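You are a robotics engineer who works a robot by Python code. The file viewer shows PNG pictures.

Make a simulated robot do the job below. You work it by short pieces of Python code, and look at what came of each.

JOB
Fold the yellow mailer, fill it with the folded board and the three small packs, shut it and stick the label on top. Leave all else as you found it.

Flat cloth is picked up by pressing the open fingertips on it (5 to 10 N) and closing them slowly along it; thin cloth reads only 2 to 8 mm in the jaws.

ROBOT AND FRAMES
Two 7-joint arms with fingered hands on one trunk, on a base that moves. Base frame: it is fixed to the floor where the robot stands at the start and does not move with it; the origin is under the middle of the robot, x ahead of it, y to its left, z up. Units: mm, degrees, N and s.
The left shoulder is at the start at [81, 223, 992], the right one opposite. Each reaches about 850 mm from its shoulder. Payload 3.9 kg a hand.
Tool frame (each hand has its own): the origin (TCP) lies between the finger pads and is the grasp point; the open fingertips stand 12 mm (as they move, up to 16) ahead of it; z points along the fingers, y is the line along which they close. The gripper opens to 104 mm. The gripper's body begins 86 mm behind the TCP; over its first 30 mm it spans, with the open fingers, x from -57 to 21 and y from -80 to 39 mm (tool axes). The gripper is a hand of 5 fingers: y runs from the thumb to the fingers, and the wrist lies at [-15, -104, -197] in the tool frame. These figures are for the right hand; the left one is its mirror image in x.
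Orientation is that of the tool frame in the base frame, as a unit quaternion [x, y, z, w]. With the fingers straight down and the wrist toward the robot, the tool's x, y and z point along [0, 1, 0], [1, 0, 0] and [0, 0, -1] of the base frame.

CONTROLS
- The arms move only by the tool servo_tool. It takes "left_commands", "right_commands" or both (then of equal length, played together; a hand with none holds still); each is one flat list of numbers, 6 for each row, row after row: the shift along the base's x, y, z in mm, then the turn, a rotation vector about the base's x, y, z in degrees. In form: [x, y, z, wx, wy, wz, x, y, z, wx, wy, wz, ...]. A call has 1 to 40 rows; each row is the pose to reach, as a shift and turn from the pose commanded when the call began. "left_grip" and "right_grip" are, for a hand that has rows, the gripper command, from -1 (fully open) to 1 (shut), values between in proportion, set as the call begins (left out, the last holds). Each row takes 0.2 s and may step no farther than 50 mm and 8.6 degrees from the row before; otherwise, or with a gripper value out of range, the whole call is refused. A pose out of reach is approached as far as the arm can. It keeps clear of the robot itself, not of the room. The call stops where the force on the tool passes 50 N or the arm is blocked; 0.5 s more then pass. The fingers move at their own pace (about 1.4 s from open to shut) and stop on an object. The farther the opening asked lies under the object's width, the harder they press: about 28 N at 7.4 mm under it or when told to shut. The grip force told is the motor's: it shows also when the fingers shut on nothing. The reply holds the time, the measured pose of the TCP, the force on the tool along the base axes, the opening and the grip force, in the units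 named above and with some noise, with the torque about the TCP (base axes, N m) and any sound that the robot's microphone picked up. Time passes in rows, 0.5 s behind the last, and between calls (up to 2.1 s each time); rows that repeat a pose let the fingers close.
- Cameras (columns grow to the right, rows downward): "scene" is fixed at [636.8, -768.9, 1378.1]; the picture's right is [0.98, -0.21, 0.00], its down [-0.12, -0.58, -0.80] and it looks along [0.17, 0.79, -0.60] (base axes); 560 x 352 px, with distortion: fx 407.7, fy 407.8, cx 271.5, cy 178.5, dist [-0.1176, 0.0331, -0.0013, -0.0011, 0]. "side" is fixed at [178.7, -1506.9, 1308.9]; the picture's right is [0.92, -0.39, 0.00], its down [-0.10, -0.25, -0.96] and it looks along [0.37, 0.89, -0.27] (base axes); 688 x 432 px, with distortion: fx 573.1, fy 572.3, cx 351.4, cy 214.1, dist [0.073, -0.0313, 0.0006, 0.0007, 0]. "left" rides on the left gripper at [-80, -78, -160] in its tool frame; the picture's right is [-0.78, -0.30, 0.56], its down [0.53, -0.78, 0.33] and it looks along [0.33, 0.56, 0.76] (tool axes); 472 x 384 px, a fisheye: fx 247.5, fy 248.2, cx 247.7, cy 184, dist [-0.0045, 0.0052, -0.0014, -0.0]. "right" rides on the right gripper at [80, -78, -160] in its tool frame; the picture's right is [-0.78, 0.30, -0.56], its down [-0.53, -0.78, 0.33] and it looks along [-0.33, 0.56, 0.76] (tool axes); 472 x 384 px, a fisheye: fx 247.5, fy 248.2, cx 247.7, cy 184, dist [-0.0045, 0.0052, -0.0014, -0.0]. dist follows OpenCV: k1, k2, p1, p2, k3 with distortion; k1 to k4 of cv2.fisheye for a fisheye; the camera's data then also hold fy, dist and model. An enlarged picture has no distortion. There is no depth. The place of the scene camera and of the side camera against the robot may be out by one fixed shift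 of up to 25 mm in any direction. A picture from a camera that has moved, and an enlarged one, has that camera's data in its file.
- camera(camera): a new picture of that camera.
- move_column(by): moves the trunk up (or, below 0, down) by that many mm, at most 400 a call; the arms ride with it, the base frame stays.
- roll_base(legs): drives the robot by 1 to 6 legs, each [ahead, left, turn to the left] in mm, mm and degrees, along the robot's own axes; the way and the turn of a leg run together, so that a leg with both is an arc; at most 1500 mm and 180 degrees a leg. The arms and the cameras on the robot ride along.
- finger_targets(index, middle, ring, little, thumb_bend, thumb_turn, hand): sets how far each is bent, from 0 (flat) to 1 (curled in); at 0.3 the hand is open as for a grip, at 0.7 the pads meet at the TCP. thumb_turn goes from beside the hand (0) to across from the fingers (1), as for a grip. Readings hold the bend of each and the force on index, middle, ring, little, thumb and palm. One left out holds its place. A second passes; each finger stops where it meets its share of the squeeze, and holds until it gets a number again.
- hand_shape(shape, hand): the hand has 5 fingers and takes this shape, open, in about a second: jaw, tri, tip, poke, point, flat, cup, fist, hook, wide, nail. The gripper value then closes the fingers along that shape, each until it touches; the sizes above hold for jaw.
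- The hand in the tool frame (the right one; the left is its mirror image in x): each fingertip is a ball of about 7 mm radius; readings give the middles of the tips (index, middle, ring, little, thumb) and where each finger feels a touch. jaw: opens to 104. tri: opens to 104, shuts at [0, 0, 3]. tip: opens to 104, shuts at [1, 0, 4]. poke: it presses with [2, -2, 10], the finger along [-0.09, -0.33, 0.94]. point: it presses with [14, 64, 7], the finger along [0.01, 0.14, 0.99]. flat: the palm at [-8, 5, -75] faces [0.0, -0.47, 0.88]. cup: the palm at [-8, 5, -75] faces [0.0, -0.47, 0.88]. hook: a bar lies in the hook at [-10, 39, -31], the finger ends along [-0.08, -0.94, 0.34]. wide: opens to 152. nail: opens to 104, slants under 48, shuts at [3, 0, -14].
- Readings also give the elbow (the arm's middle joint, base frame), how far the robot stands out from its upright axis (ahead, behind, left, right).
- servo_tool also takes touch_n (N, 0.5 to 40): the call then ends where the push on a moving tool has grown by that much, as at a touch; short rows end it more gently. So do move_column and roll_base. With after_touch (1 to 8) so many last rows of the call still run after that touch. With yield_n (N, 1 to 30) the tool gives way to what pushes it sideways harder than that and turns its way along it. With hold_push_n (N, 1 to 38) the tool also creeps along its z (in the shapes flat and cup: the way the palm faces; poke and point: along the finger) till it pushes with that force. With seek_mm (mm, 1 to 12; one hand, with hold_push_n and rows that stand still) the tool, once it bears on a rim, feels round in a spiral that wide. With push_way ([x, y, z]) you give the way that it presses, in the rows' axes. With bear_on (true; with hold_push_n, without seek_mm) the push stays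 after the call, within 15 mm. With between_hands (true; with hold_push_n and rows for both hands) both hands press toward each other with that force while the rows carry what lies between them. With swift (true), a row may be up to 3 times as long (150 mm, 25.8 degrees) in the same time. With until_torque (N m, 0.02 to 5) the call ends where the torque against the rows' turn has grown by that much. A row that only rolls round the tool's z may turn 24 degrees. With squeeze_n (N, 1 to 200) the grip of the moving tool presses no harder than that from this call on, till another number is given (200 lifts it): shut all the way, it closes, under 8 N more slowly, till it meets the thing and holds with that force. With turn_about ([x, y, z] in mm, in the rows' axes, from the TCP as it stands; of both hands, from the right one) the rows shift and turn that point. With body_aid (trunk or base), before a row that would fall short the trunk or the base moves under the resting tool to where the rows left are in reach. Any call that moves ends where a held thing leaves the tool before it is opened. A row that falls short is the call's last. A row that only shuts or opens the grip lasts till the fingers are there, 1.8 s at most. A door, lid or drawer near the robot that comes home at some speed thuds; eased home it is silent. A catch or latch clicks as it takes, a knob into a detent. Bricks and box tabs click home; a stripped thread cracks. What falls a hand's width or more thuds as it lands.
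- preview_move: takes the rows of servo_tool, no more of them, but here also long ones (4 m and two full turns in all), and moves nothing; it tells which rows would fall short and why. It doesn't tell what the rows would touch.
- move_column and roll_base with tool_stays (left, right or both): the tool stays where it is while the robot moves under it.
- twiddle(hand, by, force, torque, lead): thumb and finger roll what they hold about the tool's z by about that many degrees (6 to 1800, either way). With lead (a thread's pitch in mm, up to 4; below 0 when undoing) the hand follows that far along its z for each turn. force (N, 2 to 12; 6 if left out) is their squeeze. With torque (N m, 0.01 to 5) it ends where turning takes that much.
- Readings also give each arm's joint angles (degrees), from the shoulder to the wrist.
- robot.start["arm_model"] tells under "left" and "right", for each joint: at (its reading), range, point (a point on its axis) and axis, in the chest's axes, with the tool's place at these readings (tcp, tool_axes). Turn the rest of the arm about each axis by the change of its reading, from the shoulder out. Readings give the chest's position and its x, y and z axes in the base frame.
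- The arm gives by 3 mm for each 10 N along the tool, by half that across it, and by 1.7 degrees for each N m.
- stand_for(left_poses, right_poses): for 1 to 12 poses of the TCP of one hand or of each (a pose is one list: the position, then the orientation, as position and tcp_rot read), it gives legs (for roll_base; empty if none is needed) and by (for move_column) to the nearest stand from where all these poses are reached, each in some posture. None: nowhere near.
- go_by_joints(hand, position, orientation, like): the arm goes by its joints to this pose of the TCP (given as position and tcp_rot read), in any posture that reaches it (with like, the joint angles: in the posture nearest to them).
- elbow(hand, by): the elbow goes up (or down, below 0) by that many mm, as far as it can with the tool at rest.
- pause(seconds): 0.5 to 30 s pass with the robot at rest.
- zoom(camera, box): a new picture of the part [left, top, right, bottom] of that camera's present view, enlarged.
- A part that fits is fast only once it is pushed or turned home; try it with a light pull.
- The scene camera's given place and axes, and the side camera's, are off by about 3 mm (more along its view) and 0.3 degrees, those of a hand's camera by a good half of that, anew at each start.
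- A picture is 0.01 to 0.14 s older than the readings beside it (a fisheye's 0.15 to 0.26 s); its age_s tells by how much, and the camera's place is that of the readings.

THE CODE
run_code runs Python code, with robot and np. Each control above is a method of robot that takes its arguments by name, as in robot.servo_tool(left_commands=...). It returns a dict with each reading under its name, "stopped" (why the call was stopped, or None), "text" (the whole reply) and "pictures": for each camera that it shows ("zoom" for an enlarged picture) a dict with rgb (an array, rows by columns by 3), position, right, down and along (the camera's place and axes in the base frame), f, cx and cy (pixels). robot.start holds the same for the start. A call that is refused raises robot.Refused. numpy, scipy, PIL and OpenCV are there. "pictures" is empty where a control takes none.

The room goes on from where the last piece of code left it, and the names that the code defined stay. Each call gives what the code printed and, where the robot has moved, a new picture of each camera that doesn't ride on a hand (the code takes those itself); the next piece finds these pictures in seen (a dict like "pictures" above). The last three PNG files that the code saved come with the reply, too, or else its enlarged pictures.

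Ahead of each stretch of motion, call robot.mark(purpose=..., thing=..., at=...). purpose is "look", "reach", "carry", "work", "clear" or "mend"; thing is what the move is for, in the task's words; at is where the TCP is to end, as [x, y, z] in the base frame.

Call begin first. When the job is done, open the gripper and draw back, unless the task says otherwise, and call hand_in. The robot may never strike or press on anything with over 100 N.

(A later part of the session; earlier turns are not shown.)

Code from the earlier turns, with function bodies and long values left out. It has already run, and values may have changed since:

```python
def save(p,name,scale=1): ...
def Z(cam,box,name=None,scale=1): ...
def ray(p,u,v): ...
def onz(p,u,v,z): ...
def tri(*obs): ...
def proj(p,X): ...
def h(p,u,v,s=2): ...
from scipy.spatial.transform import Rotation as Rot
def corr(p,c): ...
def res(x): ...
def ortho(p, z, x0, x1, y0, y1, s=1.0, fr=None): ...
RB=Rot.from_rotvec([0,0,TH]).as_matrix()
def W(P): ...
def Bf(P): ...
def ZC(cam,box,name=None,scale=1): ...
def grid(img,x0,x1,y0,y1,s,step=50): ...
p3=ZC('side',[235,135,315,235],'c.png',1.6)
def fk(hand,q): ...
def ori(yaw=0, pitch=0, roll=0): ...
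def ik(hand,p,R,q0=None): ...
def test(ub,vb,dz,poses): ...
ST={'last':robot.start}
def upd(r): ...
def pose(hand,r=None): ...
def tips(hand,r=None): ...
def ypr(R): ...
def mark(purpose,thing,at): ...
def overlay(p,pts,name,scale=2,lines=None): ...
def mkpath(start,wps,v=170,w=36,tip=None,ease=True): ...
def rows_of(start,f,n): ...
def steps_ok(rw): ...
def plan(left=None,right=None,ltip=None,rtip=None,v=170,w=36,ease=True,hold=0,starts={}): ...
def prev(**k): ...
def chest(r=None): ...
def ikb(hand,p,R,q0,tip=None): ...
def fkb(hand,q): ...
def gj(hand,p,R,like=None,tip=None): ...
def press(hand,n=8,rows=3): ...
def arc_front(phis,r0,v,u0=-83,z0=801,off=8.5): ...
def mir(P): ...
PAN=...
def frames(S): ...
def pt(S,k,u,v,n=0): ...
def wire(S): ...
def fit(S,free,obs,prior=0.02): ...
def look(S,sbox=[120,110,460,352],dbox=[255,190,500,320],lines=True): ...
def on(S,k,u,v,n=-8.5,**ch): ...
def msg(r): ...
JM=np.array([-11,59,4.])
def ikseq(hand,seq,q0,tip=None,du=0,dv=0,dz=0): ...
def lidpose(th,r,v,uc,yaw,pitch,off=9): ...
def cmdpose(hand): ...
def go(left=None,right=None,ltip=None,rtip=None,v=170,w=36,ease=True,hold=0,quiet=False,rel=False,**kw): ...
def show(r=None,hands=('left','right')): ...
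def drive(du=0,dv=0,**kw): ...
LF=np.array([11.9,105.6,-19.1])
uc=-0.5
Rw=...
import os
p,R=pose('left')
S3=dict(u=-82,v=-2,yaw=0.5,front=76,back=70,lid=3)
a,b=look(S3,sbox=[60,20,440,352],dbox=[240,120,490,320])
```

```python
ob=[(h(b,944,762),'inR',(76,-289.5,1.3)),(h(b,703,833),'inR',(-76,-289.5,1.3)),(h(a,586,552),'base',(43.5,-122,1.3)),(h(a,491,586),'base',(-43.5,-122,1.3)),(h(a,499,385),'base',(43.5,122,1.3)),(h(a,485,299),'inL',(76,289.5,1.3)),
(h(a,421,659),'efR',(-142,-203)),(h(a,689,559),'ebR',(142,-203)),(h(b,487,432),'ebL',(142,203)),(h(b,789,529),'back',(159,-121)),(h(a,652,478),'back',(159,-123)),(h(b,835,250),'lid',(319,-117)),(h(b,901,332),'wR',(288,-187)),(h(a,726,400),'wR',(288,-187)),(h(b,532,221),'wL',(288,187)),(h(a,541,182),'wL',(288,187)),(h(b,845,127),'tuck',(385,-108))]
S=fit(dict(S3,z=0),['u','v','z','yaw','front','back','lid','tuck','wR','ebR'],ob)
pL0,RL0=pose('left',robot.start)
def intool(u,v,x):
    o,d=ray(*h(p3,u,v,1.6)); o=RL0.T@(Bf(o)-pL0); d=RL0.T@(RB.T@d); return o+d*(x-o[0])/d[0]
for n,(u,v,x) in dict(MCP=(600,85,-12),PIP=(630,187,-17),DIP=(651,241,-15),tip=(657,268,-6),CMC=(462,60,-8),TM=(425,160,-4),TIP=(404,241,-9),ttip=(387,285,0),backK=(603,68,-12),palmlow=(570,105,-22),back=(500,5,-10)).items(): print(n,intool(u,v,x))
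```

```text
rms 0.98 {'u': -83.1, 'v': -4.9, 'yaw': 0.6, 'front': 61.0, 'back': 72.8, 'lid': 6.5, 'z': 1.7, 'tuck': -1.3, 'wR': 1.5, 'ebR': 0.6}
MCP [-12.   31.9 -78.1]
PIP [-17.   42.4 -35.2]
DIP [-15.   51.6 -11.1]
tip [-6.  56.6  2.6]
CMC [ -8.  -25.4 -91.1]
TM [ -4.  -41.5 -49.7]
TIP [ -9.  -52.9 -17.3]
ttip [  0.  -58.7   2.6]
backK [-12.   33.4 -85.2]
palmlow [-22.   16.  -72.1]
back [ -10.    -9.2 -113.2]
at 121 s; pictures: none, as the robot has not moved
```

```python
T_OPEN=np.array([[6,59,3],[-11,59,4],[-28,60,0],[-43,57,-19],[0,-60,2.]]); T_SHUT=np.array([[6,7,4],[-11,7,4],[-27,8,0],[-42,10,-12],[0,-8,3.]])
T_FLAT=np.array([[10.7,93.4,-21.2],[-11.9,105.6,-19.1],[-33.1,97.6,-23.6],[-52.8,74.7,-34],[40.6,56.5,-47]])
def jaw(wd): return T_SHUT+(T_OPEN-T_SHUT)*wd/104.
def gripval(wd): return float(np.clip(1-2*wd/104.,-1,1))
MCP=np.array([[14,30,-78],[-8,33,-80],[-28,30,-80],[-45,20,-84.]]); LL=[(45,41),(50,45),(46,42.5),(39,36.5)]
def hand_model(hand,T):
    P=[]
    def seg(a,b,r0,r1,n,name):
        for s in np.linspace(0,1,n): P.append((np.array(a,float)*(1-s)+np.array(b,float)*s,r0*(1-s)+r1*s,name))
    for i,nm in enumerate(('index','middle','ring','little')):
        d=T[i]-MCP[i]; L=np.linalg.norm(d); l1,l2=LL[i]; a=min((l1*l1-l2*l2+L*L)/(2*L),l1); hh=np.sqrt(max(l1*l1-a*a,0))
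        e=d/L; n=np.cross([-1,0,0],e); n/=np.linalg.norm(n); pip=MCP[i]+e*a+n*hh
        seg(MCP[i],pip,10,9,5,nm+'1'); seg(pip,T[i],9,7.5,5,nm+'2'); P.append((T[i],7.5,nm+'T'))
    c=np.array([8,-25,-91.]); t=T[4]
    if t[1]<20:
        s=(t[1]+60)/52; m=np.array([4,-41.5+4*s,-49.]); seg(c,m,15,11,4,'thumb1'); seg(m,t,10,8,6,'thumb2')
    else: seg(c+[8,0,0],t,15,8,9,'thumb2')
    P.append((t,8,'thumbT'))
    for x in(-42,-22,-2,10): seg([x,20,-81],[-15+(x+15)*.6,-45,-120],14,17,6,'palm')
    seg([-15,-57,-135],[-15,-80,-165],38,38,3,'flange'); P.append((np.array([-15,-104,-197.]),52,'wrist')); seg([20,-78,-160],[80,-78,-160],10,10,4,'cam'); P.append((np.array([82,-82,-166.]),24,'cam'))
    X=np.array([p for p,_,_ in P]); 
    if hand=='left': X[:,0]*=-1
    return X,np.array([r for _,r,_ in P]),[n for _,_,n in P]
def tl(hand,t): return np.array(t)*([-1,1,1] if hand=='left' else 1)
from matplotlib.path import Path as MPath
def poly_dist(Q,P):
    P=np.array(P,float); A=P; B=np.roll(P,-1,0); AB=B-A
    s=np.clip(((Q[:,None,:2]-A)*AB).sum(2)/(AB**2).sum(1),0,1); d=np.linalg.norm(Q[:,None,:2]-A-s[...,None]*AB,axis=2).min(1)
    d[MPath(P).contains_points(Q[:,:2])]=0; return np.hypot(d,Q[:,2])
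def clear(hand,p,R,T,S,tip=None,thr=6,other=None,obst=None):
    p=np.array(p,float)-(R@tip if tip is not None else 0); X,r,N=hand_model(hand,T); X=X@R.T+p; out=[]
    if S is not None:
        for k,(Rf,tf) in frames(S).items():
            d=poly_dist((X-tf)@Rf,PAN[k][2])-r-1.5; i=d.argmin()
            if d[i]<thr: out.append('%s/%s %.0f'%(k,N[i],d[i]))
    d=np.hypot(np.hypot(np.maximum(-141-X[:,0],0),np.maximum(-316-X[:,1],0)),np.maximum(X[:,2]-799.5,0))-r; i=d.argmin()
    if d[i]<thr: out.append('table/%s %.0f'%(N[i],d[i]))
    if other is not None:
        oh,op,oR,oT=other; Y,r2,N2=hand_model(oh,oT); Y=Y@oR.T+op; D=np.linalg.norm(X[:,None]-Y,axis=2)-r[:,None]-r2; i,j=np.unravel_index(D.argmin(),D.shape)
        if D[i,j]<25: out.append('HAND %s/%s %.0f'%(N[i],N2[j],D[i,j]))
    for nm,(c,Rb,hs) in (obst or {}).items():
        d=np.linalg.norm(np.maximum(np.abs((X-c)@Rb)-hs,0),axis=1)-r; i=d.argmin()
        if d[i]<thr: out.append('%s/%s %.0f'%(nm,N[i],d[i]))
    return ', '.join(out)
Lp=np.array([-134,62,812.]); LR=ori(0,-4); LT=jaw(64)
print('left hold:',clear('left',Lp,LR,LT,dict(S,front=90)), (LT*[-1,1,1])@LR.T+Lp)
TJ=jaw(80); IX=TJ[0]
for al,bk,yw,pc in((0,73,20,-14),(25,75,20,-12),(50,75,20,-10),(80,75,22,-6),(110,72,25,0),(135,68,25,4),(160,62,22,6)):
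    s=dict(S,front=90,back=bk,ebR=al); p_=pt(s,'ebR',81.5+30,-187,-9)
    print(al,p_,clear('right',p_,ori(yw,pc),TJ,s,IX,other=('left',Lp,LR,LT)))
```

```text
Traceback (most recent call last):
  File "code53", line 26, in <module>
    from matplotlib.path import Path as MPath
ModuleNotFoundError: No module named 'matplotlib'
at 121 s; pictures: none, as the robot has not moved
```

```python
def poly_dist(Q,P):
    P=np.array(P,float); A=P; B=np.roll(P,-1,0); AB=B-A
    s=np.clip(((Q[:,None,:2]-A)*AB).sum(2)/(AB**2).sum(1),0,1); d=np.linalg.norm(Q[:,None,:2]-A-s[...,None]*AB,axis=2).min(1)
    y=Q[:,None,1]; cr=((A[:,1]>y)!=(B[:,1]>y))&(Q[:,None,0]<A[:,0]+(y-A[:,1])*AB[:,0]/np.where(AB[:,1]==0,1e-9,AB[:,1]))
    d[cr.sum(1)%2==1]=0; return np.hypot(d,Q[:,2])
def clear(hand,p,R,T,S,tip=None,thr=6,other=None,obst=None):
    p=np.array(p,float)-(R@tip if tip is not None else 0); X,r,N=hand_model(hand,T); X=X@R.T+p; out=[]
    if S is not None:
        for k,(Rf,tf) in frames(S).items():
            d=poly_dist((X-tf)@Rf,PAN[k][2])-r-1.5; i=d.argmin()
            if d[i]<thr: out.append('%s/%s %.0f'%(k,N[i],d[i]))
    d=np.hypot(np.hypot(np.maximum(-141-X[:,0],0),np.maximum(-316-X[:,1],0)),np.maximum(X[:,2]-799.5,0))-r; i=d.argmin()
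    if d[i]<thr: out.append('table/%s %.0f'%(N[i],d[i]))
    if other is not None:
        oh,op,oR,oT=other; Y,r2,N2=hand_model(oh,oT); Y=Y@oR.T+op; D=np.linalg.norm(X[:,None]-Y,axis=2)-r[:,None]-r2; i,j=np.unravel_index(D.argmin(),D.shape)
        if D[i,j]<25: out.append('HAND %s/%s %.0f'%(N[i],N2[j],D[i,j]))
    for nm,(c,Rb,hs) in (obst or {}).items():
        d=np.linalg.norm(np.maximum(np.abs((X-c)@Rb)-hs,0),axis=1)-r; i=d.argmin()
        if d[i]<thr: out.append('%s/%s %.0f'%(nm,N[i],d[i]))
    return ', '.join(out)
S=dict(S,z=0,v=-3.5)
Lp=np.array([-134,62,812.]); LR=ori(0,-4); LT=jaw(64)
print('left hold:',clear('left',Lp,LR,LT,dict(S,front=90)), (LT*[-1,1,1])@LR.T+Lp)
TJ=jaw(80); IX=TJ[0]
for al,bk,yw,pc in((0,73,20,-14),(25,75,20,-12),(50,75,20,-10),(80,75,22,-6),(110,72,25,0),(135,68,25,4),(160,62,22,6)):
    s=dict(S,front=90,back=bk,ebR=al); p_=pt(s,'ebR',81.5+30,-187,-9)
    print(al,p_,clear('right',p_,ori(yw,pc),TJ,s,IX,other=('left',Lp,LR,LT)))
```

```text
left hold: base/middle2 -5, front/thumb1 -13, table/middle2 -2 [[ -95.3   56.   805.9]
 [ -95.4   73.   805.3]
 [ -94.1   89.6  809.2]
 [ -94.   104.6  825.6]
 [-174.1   62.   812.4]]
0 [  17.7 -189.5  827.1] ebR/index1 -3, wR/index1 4
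25 [  -9.1 -187.8  834.6] ebR/index1 -6
50 [ -32.  -174.9  840.7] ebR/index1 -8
80 [ -49.3 -148.2  845.2] ebR/index2 -6
110 [ -49.  -116.1  848.3] ebR/index2 -1
135 [-35.7 -91.4 847.5] ebR/index2 0, HAND cam/cam 19
160 [-12.8 -73.6 841.3] ebR/middle2 -0, HAND cam/cam 1
at 121 s; pictures: none, as the robot has not moved
```

```python
LT=jaw(86); LR=ori(-18,0); Lp=np.array([-143,70,813.])
print('left hold:',clear('left',Lp,LR,LT,dict(S,front=90)), ((LT*[-1,1,1])@LR.T+Lp).round())
print('left pre:',clear('left',Lp+[-40,5,12],LR,LT,S),'|',clear('left',Lp+[-40,5,50],LR,LT,S))
OL=('left',Lp,LR,LT)
EB=[]
for al,bk,yw,pc,off in((0,73,22,-14,-16),(25,77,22,-12,-11),(50,80,22,-10,-12),(80,80,24,-6,-11),(110,76,26,0,-9),(135,70,28,4,-9),(163,64,28,6,-9)):
    s=dict(S,front=90,back=bk,ebR=al); p_=pt(s,'ebR',81.5+32,-185,off); EB.append((p_,ori(yw,pc)))
    print(al,p_,clear('right',p_,ori(yw,pc),TJ,s,IX,other=OL))
print('front ear')
EF=[]
for al,fr,yw,d,off in((0,90,15,178,-18),(25,90,22,182,-11),(50,90,35,185,-9),(80,90,45,185,-9),(110,90,48,185,-9),(135,90,50,185,-9),(160,90,50,185,-9)):
    s=dict(S,front=fr,back=66,ebR=87,efR=al); p_=pt(s,'efR',-81.5-36,-d,off); EF.append((p_,ori(yw,0)))
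    print(al,p_,clear('right',p_,ori(yw,0),TJ,s,IX,other=OL))
```

```text
left hold: base/middle2 -1, front/thumb1 -2, table/middle2 2 [[ -97.   49.  810.]
 [ -92.   65.  809.]
 [ -86.   81.  813.]
 [ -83.   96.  831.]
 [-192.   86.  811.]]
left pre:  | 
0 [  25.  -187.4  826.9] ebR/index1 2, wR/index1 -1
25 [  -7.3 -186.8  835.6] ebR/index1 -3
50 [ -31.5 -175.9  839.1] ebR/index1 -4
80 [ -50.3 -149.8  842.4] ebR/index1 -5
110 [ -49.9 -116.8  846.3] ebR/index2 -2
135 [-35.2 -92.8 847.6] ebR/index2 0
163 [-10.2 -74.  841.2] back/ring2 4, ebR/ring2 -4
front ear
0 [-180.7 -182.5  837. ] efR/middle2 -6
25 [-148.8 -185.6  837. ] efR/middle2 -6
50 [-123.  -174.6  837. ] efR/index2 -4
80 [-106.1 -148.4  837. ] efR/index2 -4
110 [-104.4 -117.3  837. ] efR/index2 -4, ebR/ring2 3
135 [-115.2  -93.6  837. ] efR/index2 -4
160 [-135.   -76.7  837. ] efR/index2 -3
at 121 s; pictures: none, as the robot has not moved
```

```python
def pathcheck(hand,wps,T,S,tip=None,thr=3,other=None,obst=None,n=14,start=None):
    f,_=mkpath(start or pose(hand),wps,170,36,tip,False); out=[]
    for i in range(1,n+1):
        p,R=f(i/n); c=clear(hand,p,R,T,S,None,thr,other,obst)
        if c: out.append('%d/%d: %s'%(i,n,c))
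    print(hand,'path:',out if out else 'clear')
Rw=[((52,-222,890),ori(35,8,30)),((36,-203,858),ori(22,-14))]
pathcheck('right',Rw,jaw(95),S,IX)
mark('clear','base of the yellow mailer',[-190,65,905])
go(left=[((-190,44,850),ori(-24,-14)),((-190,70,905),ori(-18,0))],v=130)
mark('reach','base and front wall of the yellow mailer',Lp)
upd(robot.hand_shape(shape='jaw',hand='left'))
go(left=[(Lp+[-42,5,45],LR),(Lp+[-37,5,14],LR),(Lp+[-8,1,9],LR),(Lp+[0,0,3],LR)],right=Rw,rtip=IX,left_grip=gripval(86),right_grip=gripval(80),v=100,w=40)
press('left',18,6)
S=dict(S,front=88)
a,b=look(S,sbox=[60,60,400,352],dbox=[240,150,470,320])
```

```text
right path: ['14/14: wR/index1 -5']
t 123.0 stopped: None 
  left [-191.7   71.8  914.5] ypr [-18.2  -6.3   0. ] F [-0.1  0.1  0.4] w 0.0 ff [0.0, 0.0, 0.1, 0.1, 0.1, 0.1] q [30, 23, -48, 137, 21, -109, 45]
     tips [[-103, 29, 927], [-86, 48, 922], [-88, 72, 928], [-99, 99, 941], [-146, 13, 955]]
t 127.8 stopped: None 
  left [-142.2   67.1  817.1] ypr [-18.   -0.1  -0.2] F [-0.7  0.8  0.6] w 84.7 ff [0.0, 0.0, 0.1, 0.0, 0.0, 0.0] q [22, 28, -53, 122, 10, -81, 44]
     tips [[-97, 46, 814], [-91, 62, 813], [-85, 76, 817], [-81, 93, 833], [-191, 83, 814]]
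  right [  -2.8 -223.9  873. ] ypr [ 22.  -13.8   0.1] F [ 0.3  0.  -0.2] w 80.3 ff [0.1, 0.0, 0.1, 0.1, 0.0, 0.0] q [55, 45, -58, 93, 58, -73, 18]
     tips [[37, -201, 858], [44, -217, 858], [50, -232, 861], [60, -245, 876], [-47, -242, 882]]
t 129.6 stopped: None 
  left [-139.7   66.7  813.1] ypr [-17.9   2.2  -0.1] F [-1.7  1.1 13.4] w 85.1 ff [0.0, 18.5, 0.1, 0.0, 0.7, 0.1] q [21, 29, -54, 122, 7, -79, 44]
     tips [[-94, 46, 812], [-89, 62, 812], [-82, 76, 815], [-79, 92, 831], [-188, 83, 808]]
at 130 s; pictures: scene, side, a.png, b.png
```

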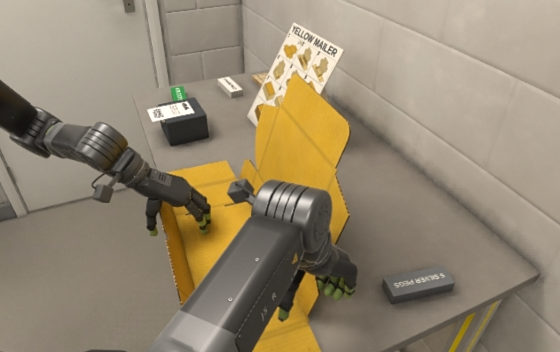

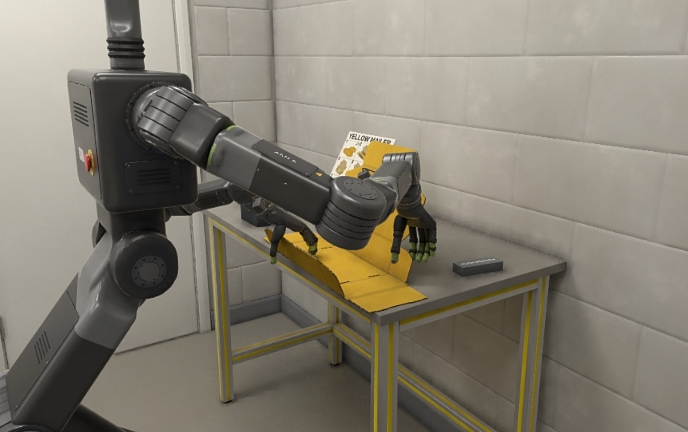

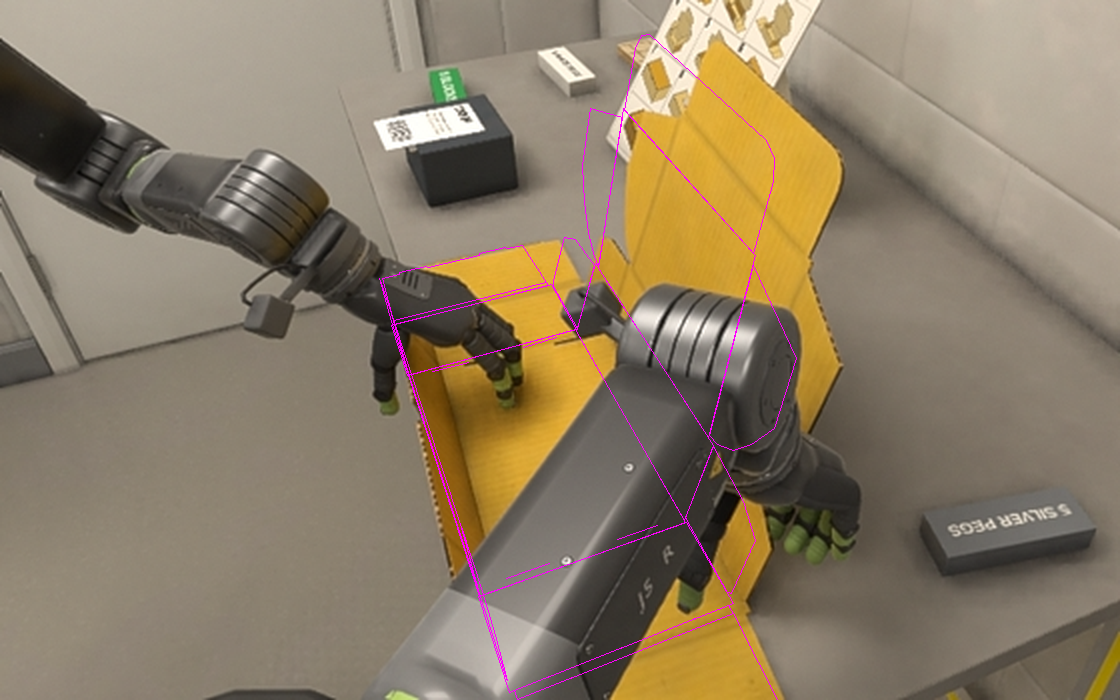

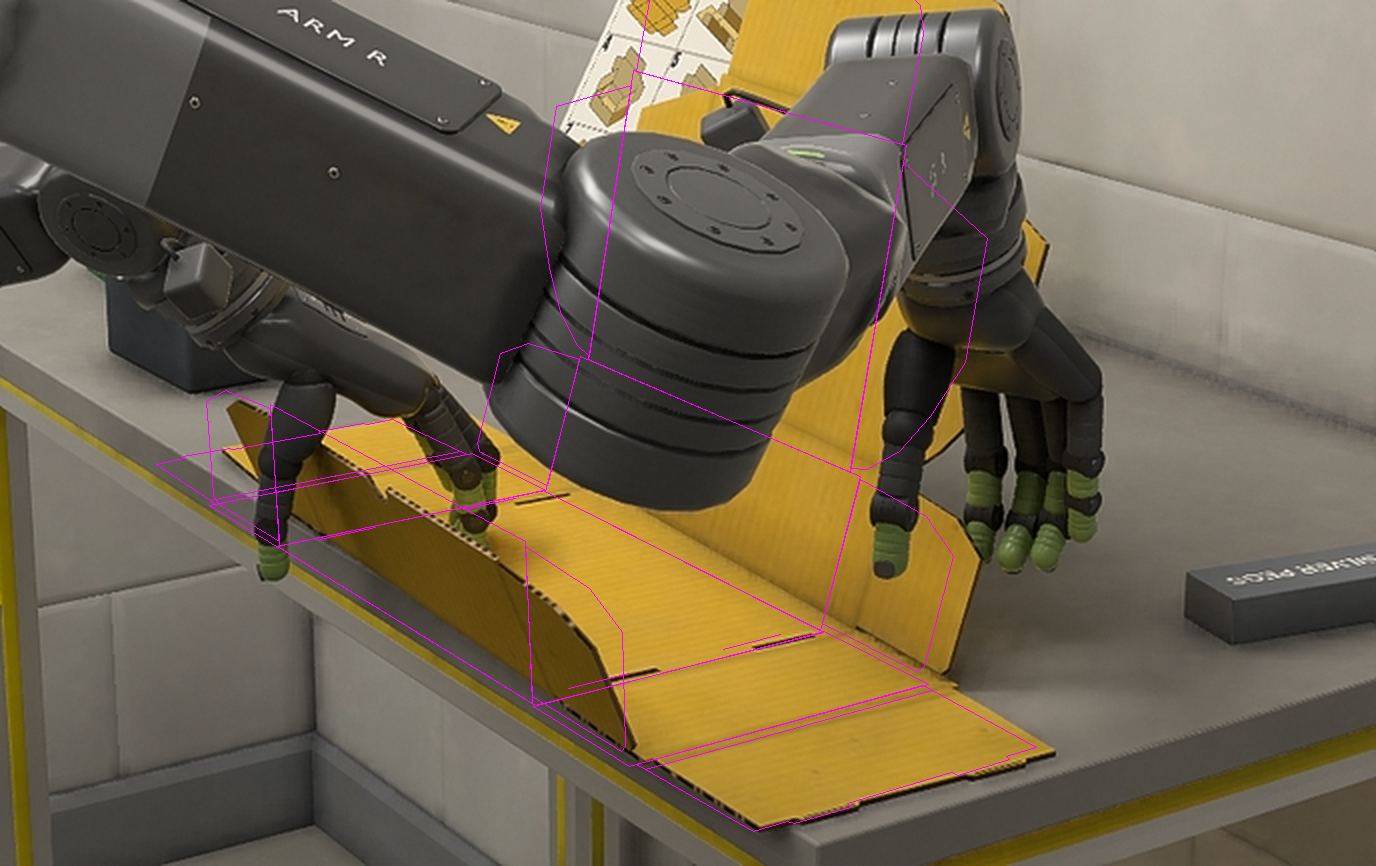

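```python
ob=[(h(b,1055,751),'inR',(76,-289.5,1.3)),(h(b,760,823),'inR',(-76,-289.5,1.3)),(h(b,784,640),'base',(43.5,-122,1.3)),(h(b,542,499),'base',(43.5,122,1.3)),(h(a,572,340),'base',(43.5,122,1.3)),(h(a,561,240),'inL',(76,289.5,1.3)),(h(b,223,448),'inL',(-76,289.5,1.3)),
(h(b,596,649),'efR',(-142,-203)),(h(b,228,410),'efL',(-142,203)),(h(b,500,559),'front',(-160,-125.5)),(h(b,981,563),'ebR',(142,-203)),(h(a,841,368),'wR',(288,-187)),(h(b,1047,247),'wR',(288,-187)),(h(a,630,114),'wL',(288,187)),(h(a,809,260),'lid',(319,-117)),(h(a,838,155),'tuck',(385,-108))]
S=fit(S,['u','v','z','yaw','front','back','lid','tuck','wR'],ob)
print('flap corners',pt(S,'inR',-76,-289),pt(S,'inR',-79,-214),pt(S,'inL',-76,289),pt(S,'inL',-79,214))
overlay(a,None,'a.png',2,wire(S)); os.remove('b.png') if os.path.exists('b.png') else None
print(clear('right',*pose('right'),jaw(80),S,thr=12))
```

```text
rms 1.68 {'u': -60.4, 'v': -6.4, 'yaw': -2.8, 'front': 67.2, 'back': 74.6, 'lid': -1.4, 'z': -1.2, 'tuck': -2.4, 'wR': -1.8, 'ebR': 0.6}
flap corners [-150.4 -291.3  799.8] [-149.8 -216.3  799.8] [-122.2  286.   799.8] [-128.9  211.2  799.8]
ebR/index2 -2, wR/index1 2
at 130 s; pictures: a.png
```

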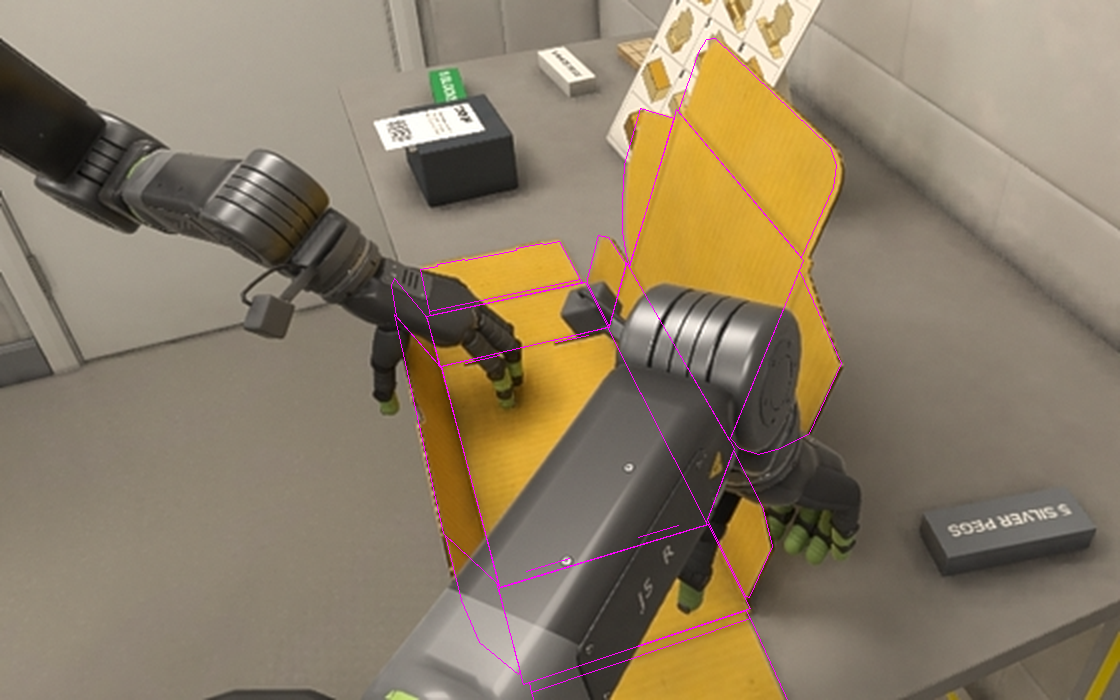

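```python
mark('mend','yellow mailer: turn its right flap over the table edge',[-22,-222,860])
upd(robot.servo_tool(left_commands=[0]*6*3,hold_push_n=2,bear_on=True)); show(None,['left'])
go(right=[((19,-199,846),ori(22,-12))],rtip=IX,v=35)
S=dict(S,u=-65,v=-7,yaw=-5.5,z=0)
a,b=look(S,sbox=[60,60,400,352],dbox=[240,150,470,320])
```

```text
t 130.7 stopped: None 
  left [-141.    66.8  814.6] ypr [-18.1   0.7  -0.3] F [-0.9  1.1  7.9] w 83.6 ff [2.4, 1.8, 0.0, 0.0, 0.7, 0.1] q [21, 28, -53, 122, 9, -80, 44]
     tips [[-102, 48, 810], [-94, 63, 810], [-90, 78, 815], [-84, 94, 829], [-173, 78, 809]]
t 132.1 stopped: None 
  right [ -20.4 -223.   859.2] ypr [ 22.3 -12.3  -0.5] F [ 1.  -0.3  0.6] w 80.1 ff [0.6, 0.1, 0.0, 0.0, 0.1, 0.1] q [52, 47, -58, 98, 56, -70, 21]
     tips [[19, -200, 846], [26, -216, 845], [33, -231, 849], [42, -244, 864], [-65, -241, 867]]
at 132 s; pictures: scene, side, a.png, b.png
```

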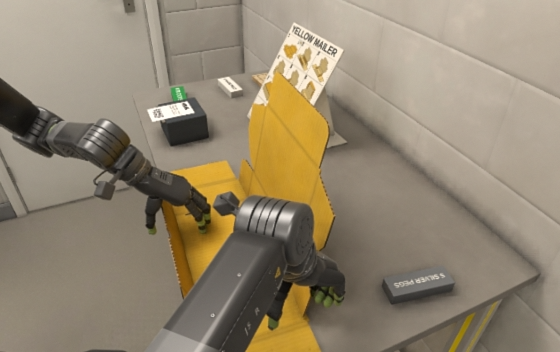

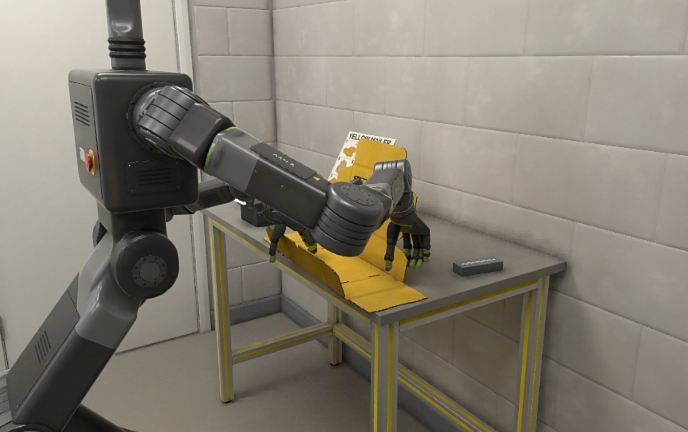

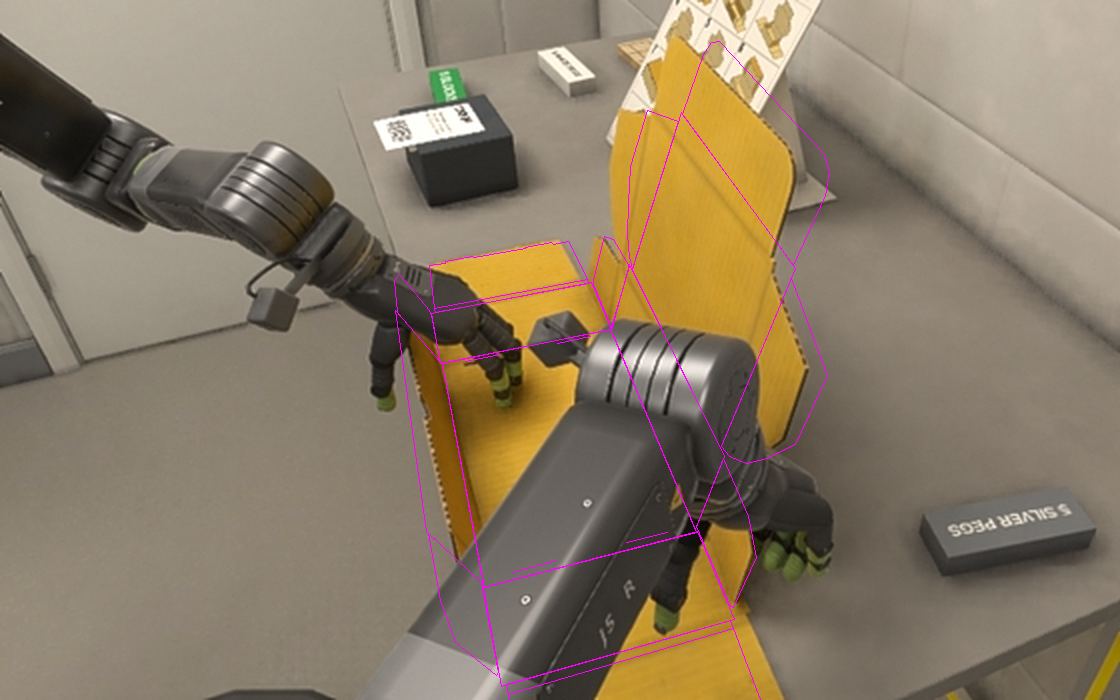

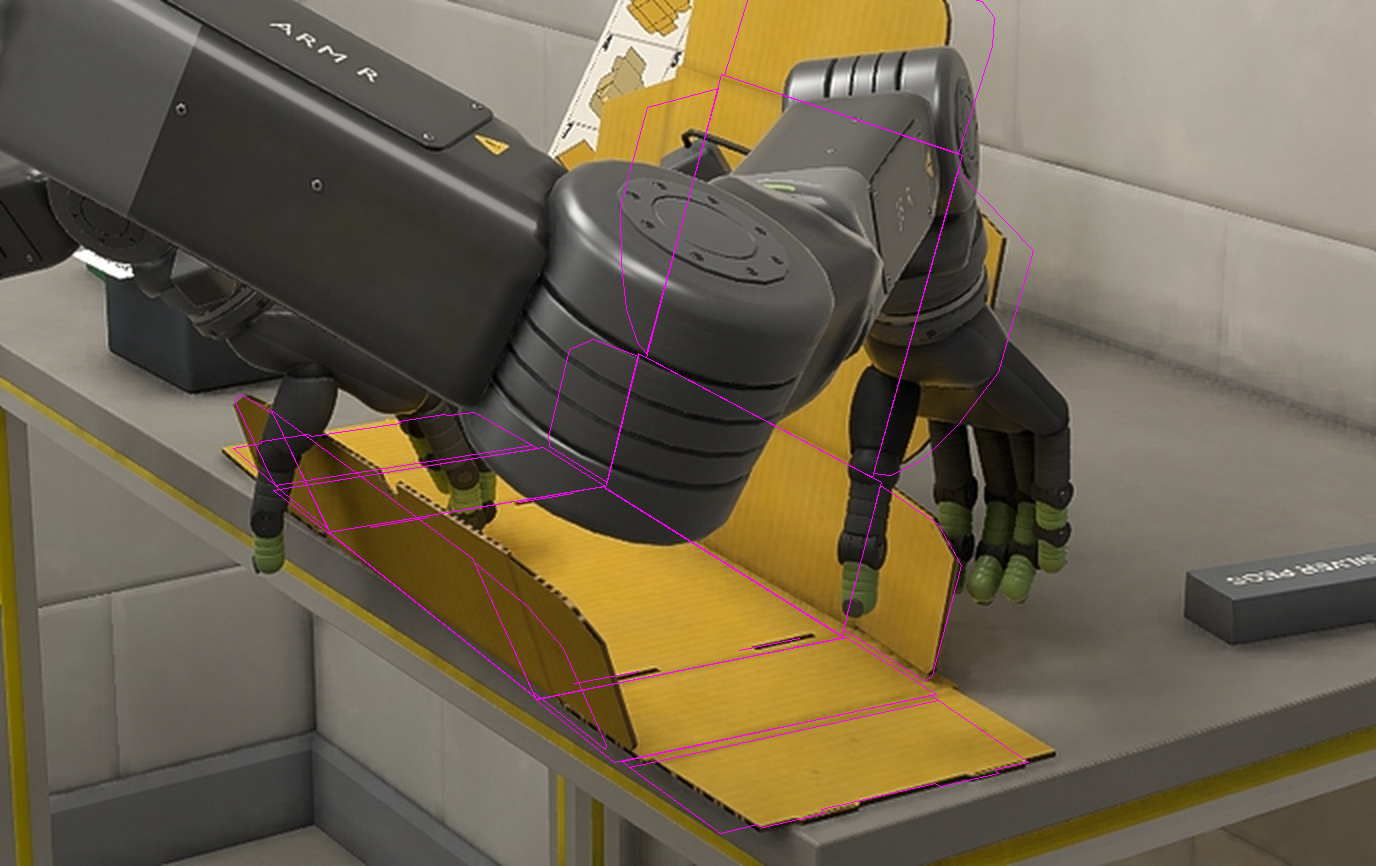

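```python
S=dict(S,u=-60.4,v=-6.4,yaw=-2.8,z=0,front=73,back=80,lid=2,ebR=10,tuck=-2,wR=0)
print(ST['last']['left_fingertips'],ST['last']['left_bend'])
LT=jaw(85); LM=tl('left',LT[1]); p,R=pose('left'); tp=p+R@LM
for pc in(-12,-16,-20): print(pc,clear('left',tp,ori(-18,pc),LT,dict(S,front=90),LM))
LR=ori(-18,-15); OL=('left',tp-LR@LM,LR,LT)
EB=[]
for al,bk,yw,pc,off in((28,82,20,-10,-11),(52,82,20,-8,-12),(80,82,22,-5,-11),(110,78,25,0,-9),(135,72,28,4,-9),(163,66,28,6,-9)):
    s=dict(S,front=90,back=bk,ebR=al); p_=pt(s,'ebR',81.5+32,-186,off); EB.append((p_,ori(yw,pc)))
    print(al,p_,clear('right',p_,ori(yw,pc),TJ,s,IX,other=OL))
mark('work','front wall of the yellow mailer: hold it upright',tp-LR@LM)
press('left',16,3)
p,R=pose('left')
r=go(left=[(p+R@LM,Rot.from_rotvec(np.radians(16)*np.array([np.sin(np.radians(18)),np.cos(np.radians(18)),0])).as_matrix()@R)],ltip=LM,w=16,hold=1,rel=True,hold_push_n=16,push_way=[0,0,-1],bear_on=True)
mark('work','right back ear of the yellow mailer: fold it in',EB[-1][0]-EB[-1][1]@IX)
r=go(right=EB,rtip=IX,v=75,hold=1); msg(r); show(r,['left'])
a,b=look(dict(S,front=88,back=66,ebR=163),sbox=[60,60,400,352],dbox=[240,150,470,320])
R2=robot.camera(camera='right')['pictures']['right']; overlay(R2,None,'c.png',2,wire(dict(S,front=88,back=66,ebR=163)))
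```

```text
[[-6.2, 49.8, 4.4], [10.9, 50.7, 4.5], [27.1, 50.5, 0.3], [42.2, 49.3, -14.7], [0.2, -50.8, 2.4]] [0.37, 0.36, 0.37, 0.39, 0.38, 0.98]
-12 base/middle2 2, table/middle2 5
-16 base/middle2 2, table/middle2 5
-20 base/middle2 2, table/middle2 5
28 [  -2.  -193.6  835.3] ebR/index1 -2
52 [ -22.8 -180.6  838.3] ebR/index1 -3
80 [ -38.8 -154.5  840.7] ebR/index1 -4
110 [ -36.4 -121.   844.8] ebR/index2 -2
135 [-20.2 -97.6 846.6] ebR/index2 -0
163 [  6.6 -80.  840.9] back/ring2 2, ebR/ring2 -6
t 133.0 stopped: None 
  left [-140.3   68.1  812.9] ypr [-18.1   1.3  -0.2] F [-1.4  0.3  8.5] w 83.8 ff [0.1, 12.7, 0.0, 0.0, 0.1, 0.1] q [21, 28, -53, 122, 8, -79, 44]
     tips [[-95, 47, 810], [-89, 63, 811], [-84, 78, 814], [-81, 93, 829], [-188, 84, 809]]
t 135.1 stopped: None 
  left [-135.7   65.5  825.6] ypr [-17.5 -13.6  -0.2] F [-0.2  1.2 20.9] w 84.2 ff [0.0, 20.2, 0.1, 0.0, 0.2, 0.0] q [30, 22, -50, 114, 23, -94, 40]
     tips [[-92, 45, 810], [-88, 62, 810], [-81, 77, 813], [-74, 91, 828], [-183, 81, 835]]
t 139.5 stopped: None 
  right [ -31.8 -108.6  839.8] ypr [27.8  5.9  0.2] F [-0.8  0.2  0.5] w 79.7 ff [0.0, 0.8, 0.2, 0.0, 0.1, 0.0] q [42, 41, -61, 107, 33, -56, 34]
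     tips [[7, -81, 841], [16, -96, 841], [22, -111, 845], [29, -125, 859], [-74, -131, 832]]
['left_touch: [-, [9.1, 52.1, 12.3], -, -, -]', 'right_touch: [-, [-15.5, 54.0, 5.8], -, -, -]']
t 139.5 stopped: None 
  left [-137.8   64.8  826.5] ypr [-17.6 -14.2  -0.1] F [-0.6 -1.3 14.3] w 85.1 ff [0.0, 14.7, 0.0, 0.0, 0.1, 0.0] q [30, 22, -50, 114, 24, -95, 40]
     tips [[-95, 45, 810], [-88, 60, 810], [-83, 76, 814], [-76, 90, 829], [-185, 80, 837]]
at 140 s; pictures: scene, side, a.png, b.png, c.png
```

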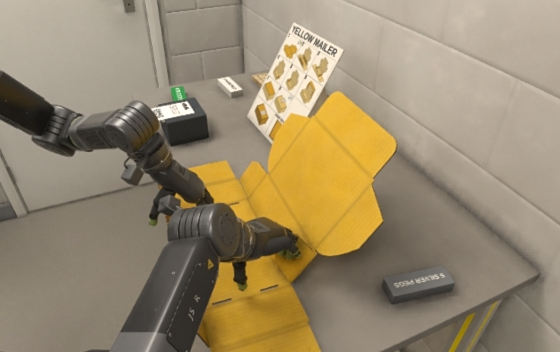

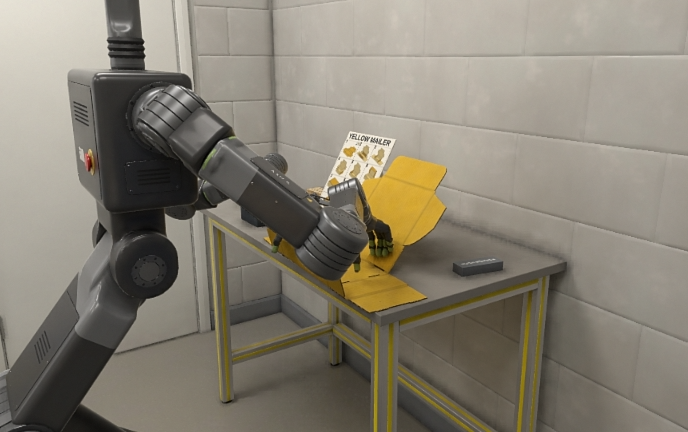

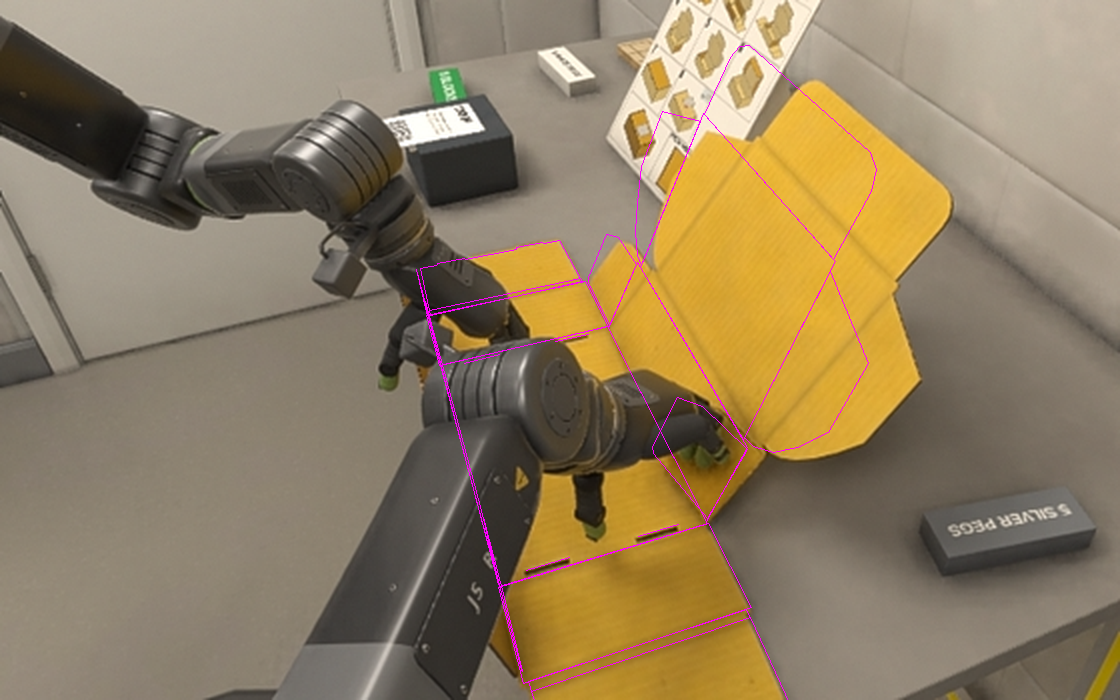

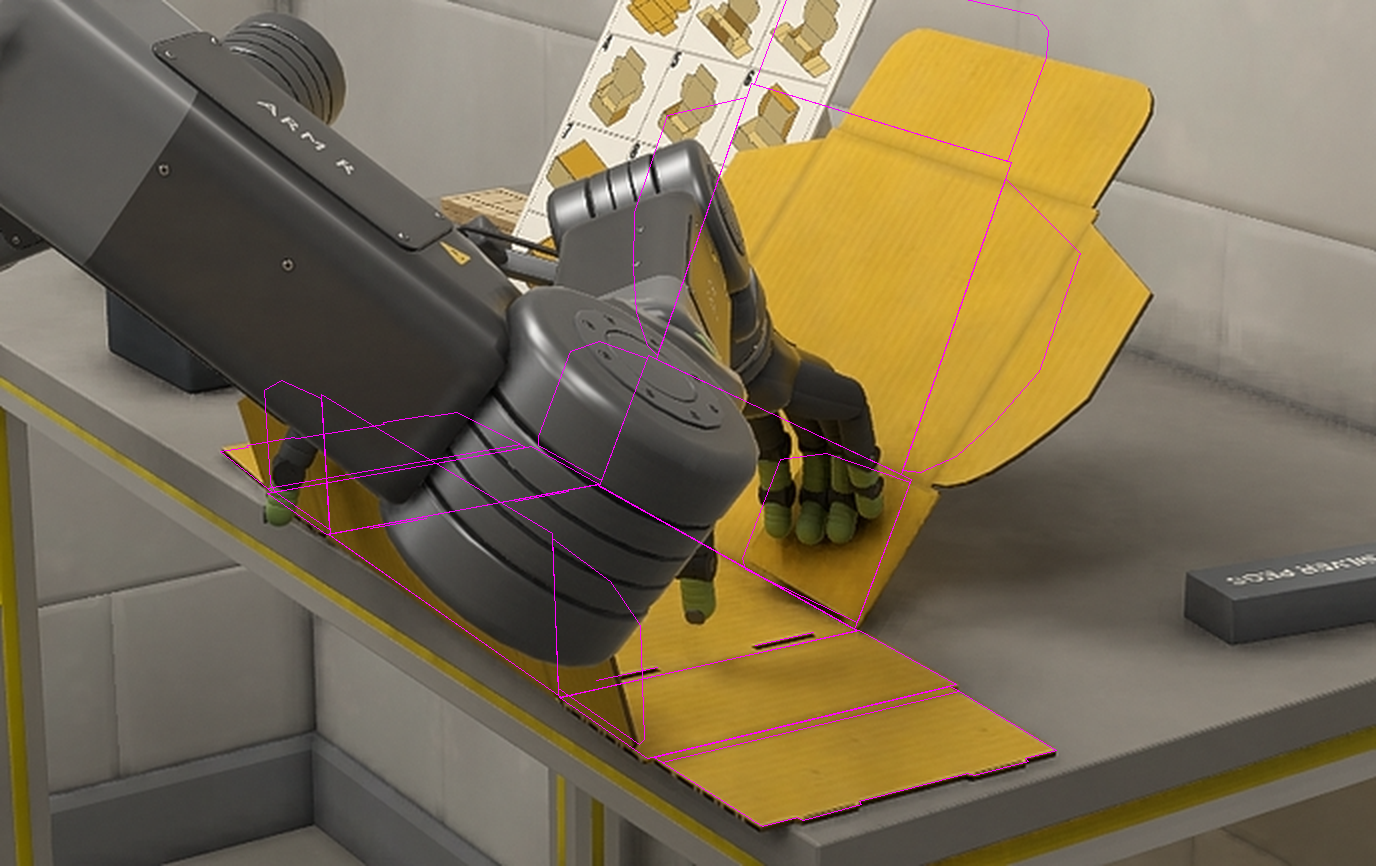

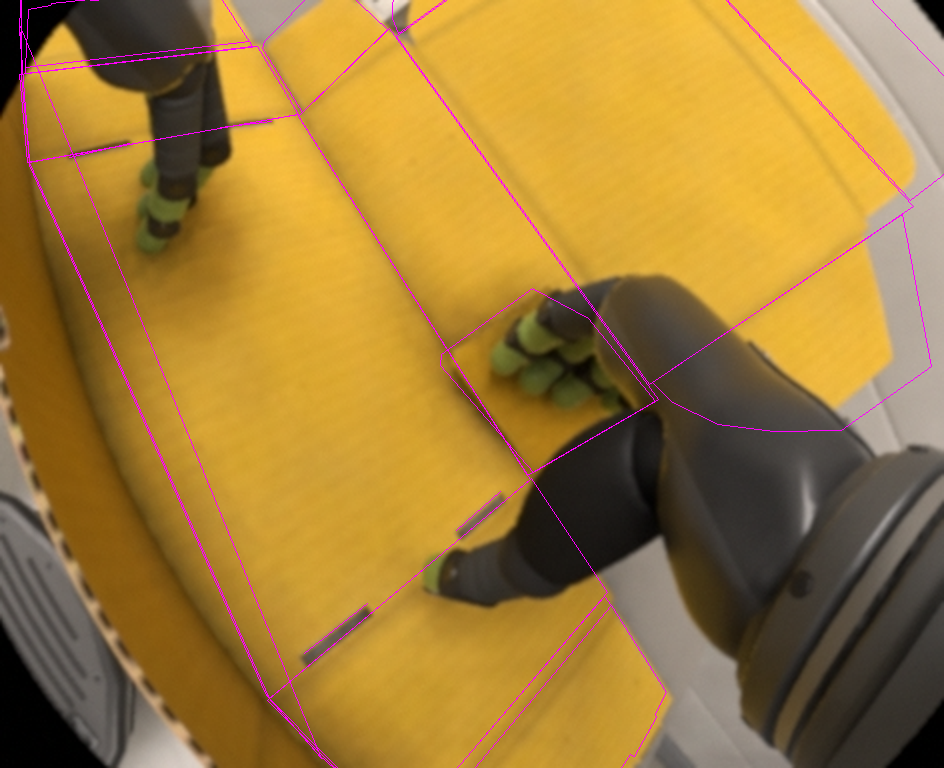

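```python
ob=[(h(b,1153,296),'wR',(288,-187)),(h(a,920,379),'wR',(288,-187)),(h(b,1098,212),'lid',(319,-117)),(h(a,897,284),'lid',(319,-117)),(h(b,936,489),'back',(159,-124)),(h(a,764,453),'back',(159,-124)),(h(a,706,132),'wL',(288,187)),(h(R2,445,365),'ebR',(87,-202)),(h(b,240,402),'efL',(-142,203)),(h(R2,2,330),'front',(-160,10))]
S=fit(dict(S,back=55,ebR=160),['back','lid','ebR','front'],ob)
print(clear('left',*pose('left'),jaw(85),S,thr=15))
EF=[]
for al,fr,yw,d,off in((0,74,12,176,-24),(25,78,20,182,-11),(50,82,33,186,-9),(80,84,43,186,-9),(110,82,46,186,-9),(135,78,48,186,-9),(162,74,48,186,-9)):
    s=dict(S,front=fr,back=58,ebR=87,efR=al); p_=pt(s,'efR',-81.5-36,-d,off); EF.append((p_,ori(yw,0)))
    print(al,p_,clear('right',p_,ori(yw,0),TJ,s,IX,other=('left',)+pose('left')+(jaw(85),)))
ret=[(pt(dict(S,back=56,ebR=130),'ebR',115,-186,-10),ori(28,4)),(pt(dict(S,back=58,ebR=90),'ebR',115,-186,-14),ori(26,2)),((-60,-195,870),ori(24,0)),((-130,-232,880),ori(18,0)),((-185,-205,858),ori(12,0))]
pathcheck('right',ret[:]+EF[:1],TJ,dict(S,back=58,ebR=87),IX,n=24)
```

```text
rms 6.11 {'u': -60.4, 'v': -6.4, 'yaw': -2.8, 'front': 71.4, 'back': 54.0, 'lid': -2.2, 'z': 0, 'tuck': -2, 'wR': 0, 'ebR': 151.2}
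base/middle2 0, front/thumb2 -5, table/middle2 3
0 [-183.4 -176.6  829. ] efR/middle2 -9
25 [-144.5 -183.9  839.1] efR/middle2 -9
50 [-115.1 -175.2  842.3] efR/index2 -6
80 [ -95.  -149.7  842.9] efR/index2 -5
110 [ -93.1 -118.2  845. ] efR/index2 -3
135 [-105.6  -93.4  846.4] efR/index2 -0
162 [-129.   -73.9  843.1] efR/index2 0
right path: ['1/24: ebR/little2 -6', '2/24: ebR/little2 -3', '3/24: ebR/ring2 -9', '4/24: ebR/middle2 -9', '5/24: ebR/index2 -9', '6/24: ebR/index2 0', '22/24: efR/middle2 2', '23/24: efR/middle2 -6', '24/24: efR/middle2 -9']
at 140 s; pictures: none, as the robot has not moved
```

```python
S=dict(S,back=55,front=73,lid=-2)
ret=[(pt(dict(S,back=56,ebR=130),'ebR',115,-186,-10),ori(28,4)),(pt(dict(S,back=58,ebR=90),'ebR',115,-186,-14),ori(26,2)),((-60,-195,870),ori(24,0)),((-125,-240,878),ori(18,0)),((-185,-215,855),ori(14,0)),((-186,-181,838),ori(14,0))]
pathcheck('right',ret,TJ,dict(S,back=58,ebR=87,front=76),IX,n=24)
mark('reach','right front ear of the yellow mailer',ret[-1][0]-ret[-1][1]@IX)
r=go(right=ret,rtip=IX,v=150)
mark('work','front wall of the yellow mailer: hold it upright',pose('left')[0])
r=upd(robot.finger_targets(thumb_bend=0.64,hand='left')); show(r,['left']); msg(r); print(r['left_bend'])
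S=dict(S,back=62,ebR=87,front=85)
a,b=look(S,sbox=[60,60,400,352],dbox=[240,150,470,320])
R2=robot.camera(camera='right')['pictures']['right']; overlay(R2,None,'c.png',2,wire(S))
```

```text
right path: ['1/24: ebR/little2 -6', '2/24: ebR/little2 -3', '3/24: ebR/ring2 -9', '4/24: ebR/middle2 -9', '5/24: ebR/index2 -9', '6/24: ebR/index2 0', '23/24: efR/middle2 2', '24/24: efR/middle2 -4']
t 142.6 stopped: None 
  right [-228.6 -201.3  842.1] ypr [13.   0.8 -0.2] F [ -1.7 -10.5   3.8] w 79.0 ff [0.1, 10.5, 0.1, 0.1, 0.0, 0.1] q [18, 69, -60, 143, 11, -66, 66]
     tips [[-184, -184, 839], [-181, -204, 839], [-176, -218, 841], [-172, -233, 858], [-275, -212, 839]]
t 144.0 stopped: None 
  left [-136.6   67.2  827.2] ypr [-17.  -14.3   0.3] F [ 0.3  4.9 15.8] w 49.4 ff [0.7, 14.0, 0.0, 0.0, 0.0, 0.0] q [30, 22, -50, 114, 23, -95, 40]
     tips [[-93, 48, 811], [-88, 66, 812], [-82, 79, 815], [-75, 93, 830], [-151, 69, 829]]
['left_mean force: [-0.62, 4.83, 15.76]', 'left_touch: [[-10.4, 54.7, 11.3], [9.5, 50.0, 12.9], -, -, -]', 'right_mean force: [0.49, -9.66, 2.46]', 'right_touch: [-, [-6.1, 60.2, -14.0], -, -, -]']
[0.37, 0.38, 0.37, 0.38, 0.64, 1.0]
at 144 s; pictures: scene, side, a.png, b.png, c.png
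```

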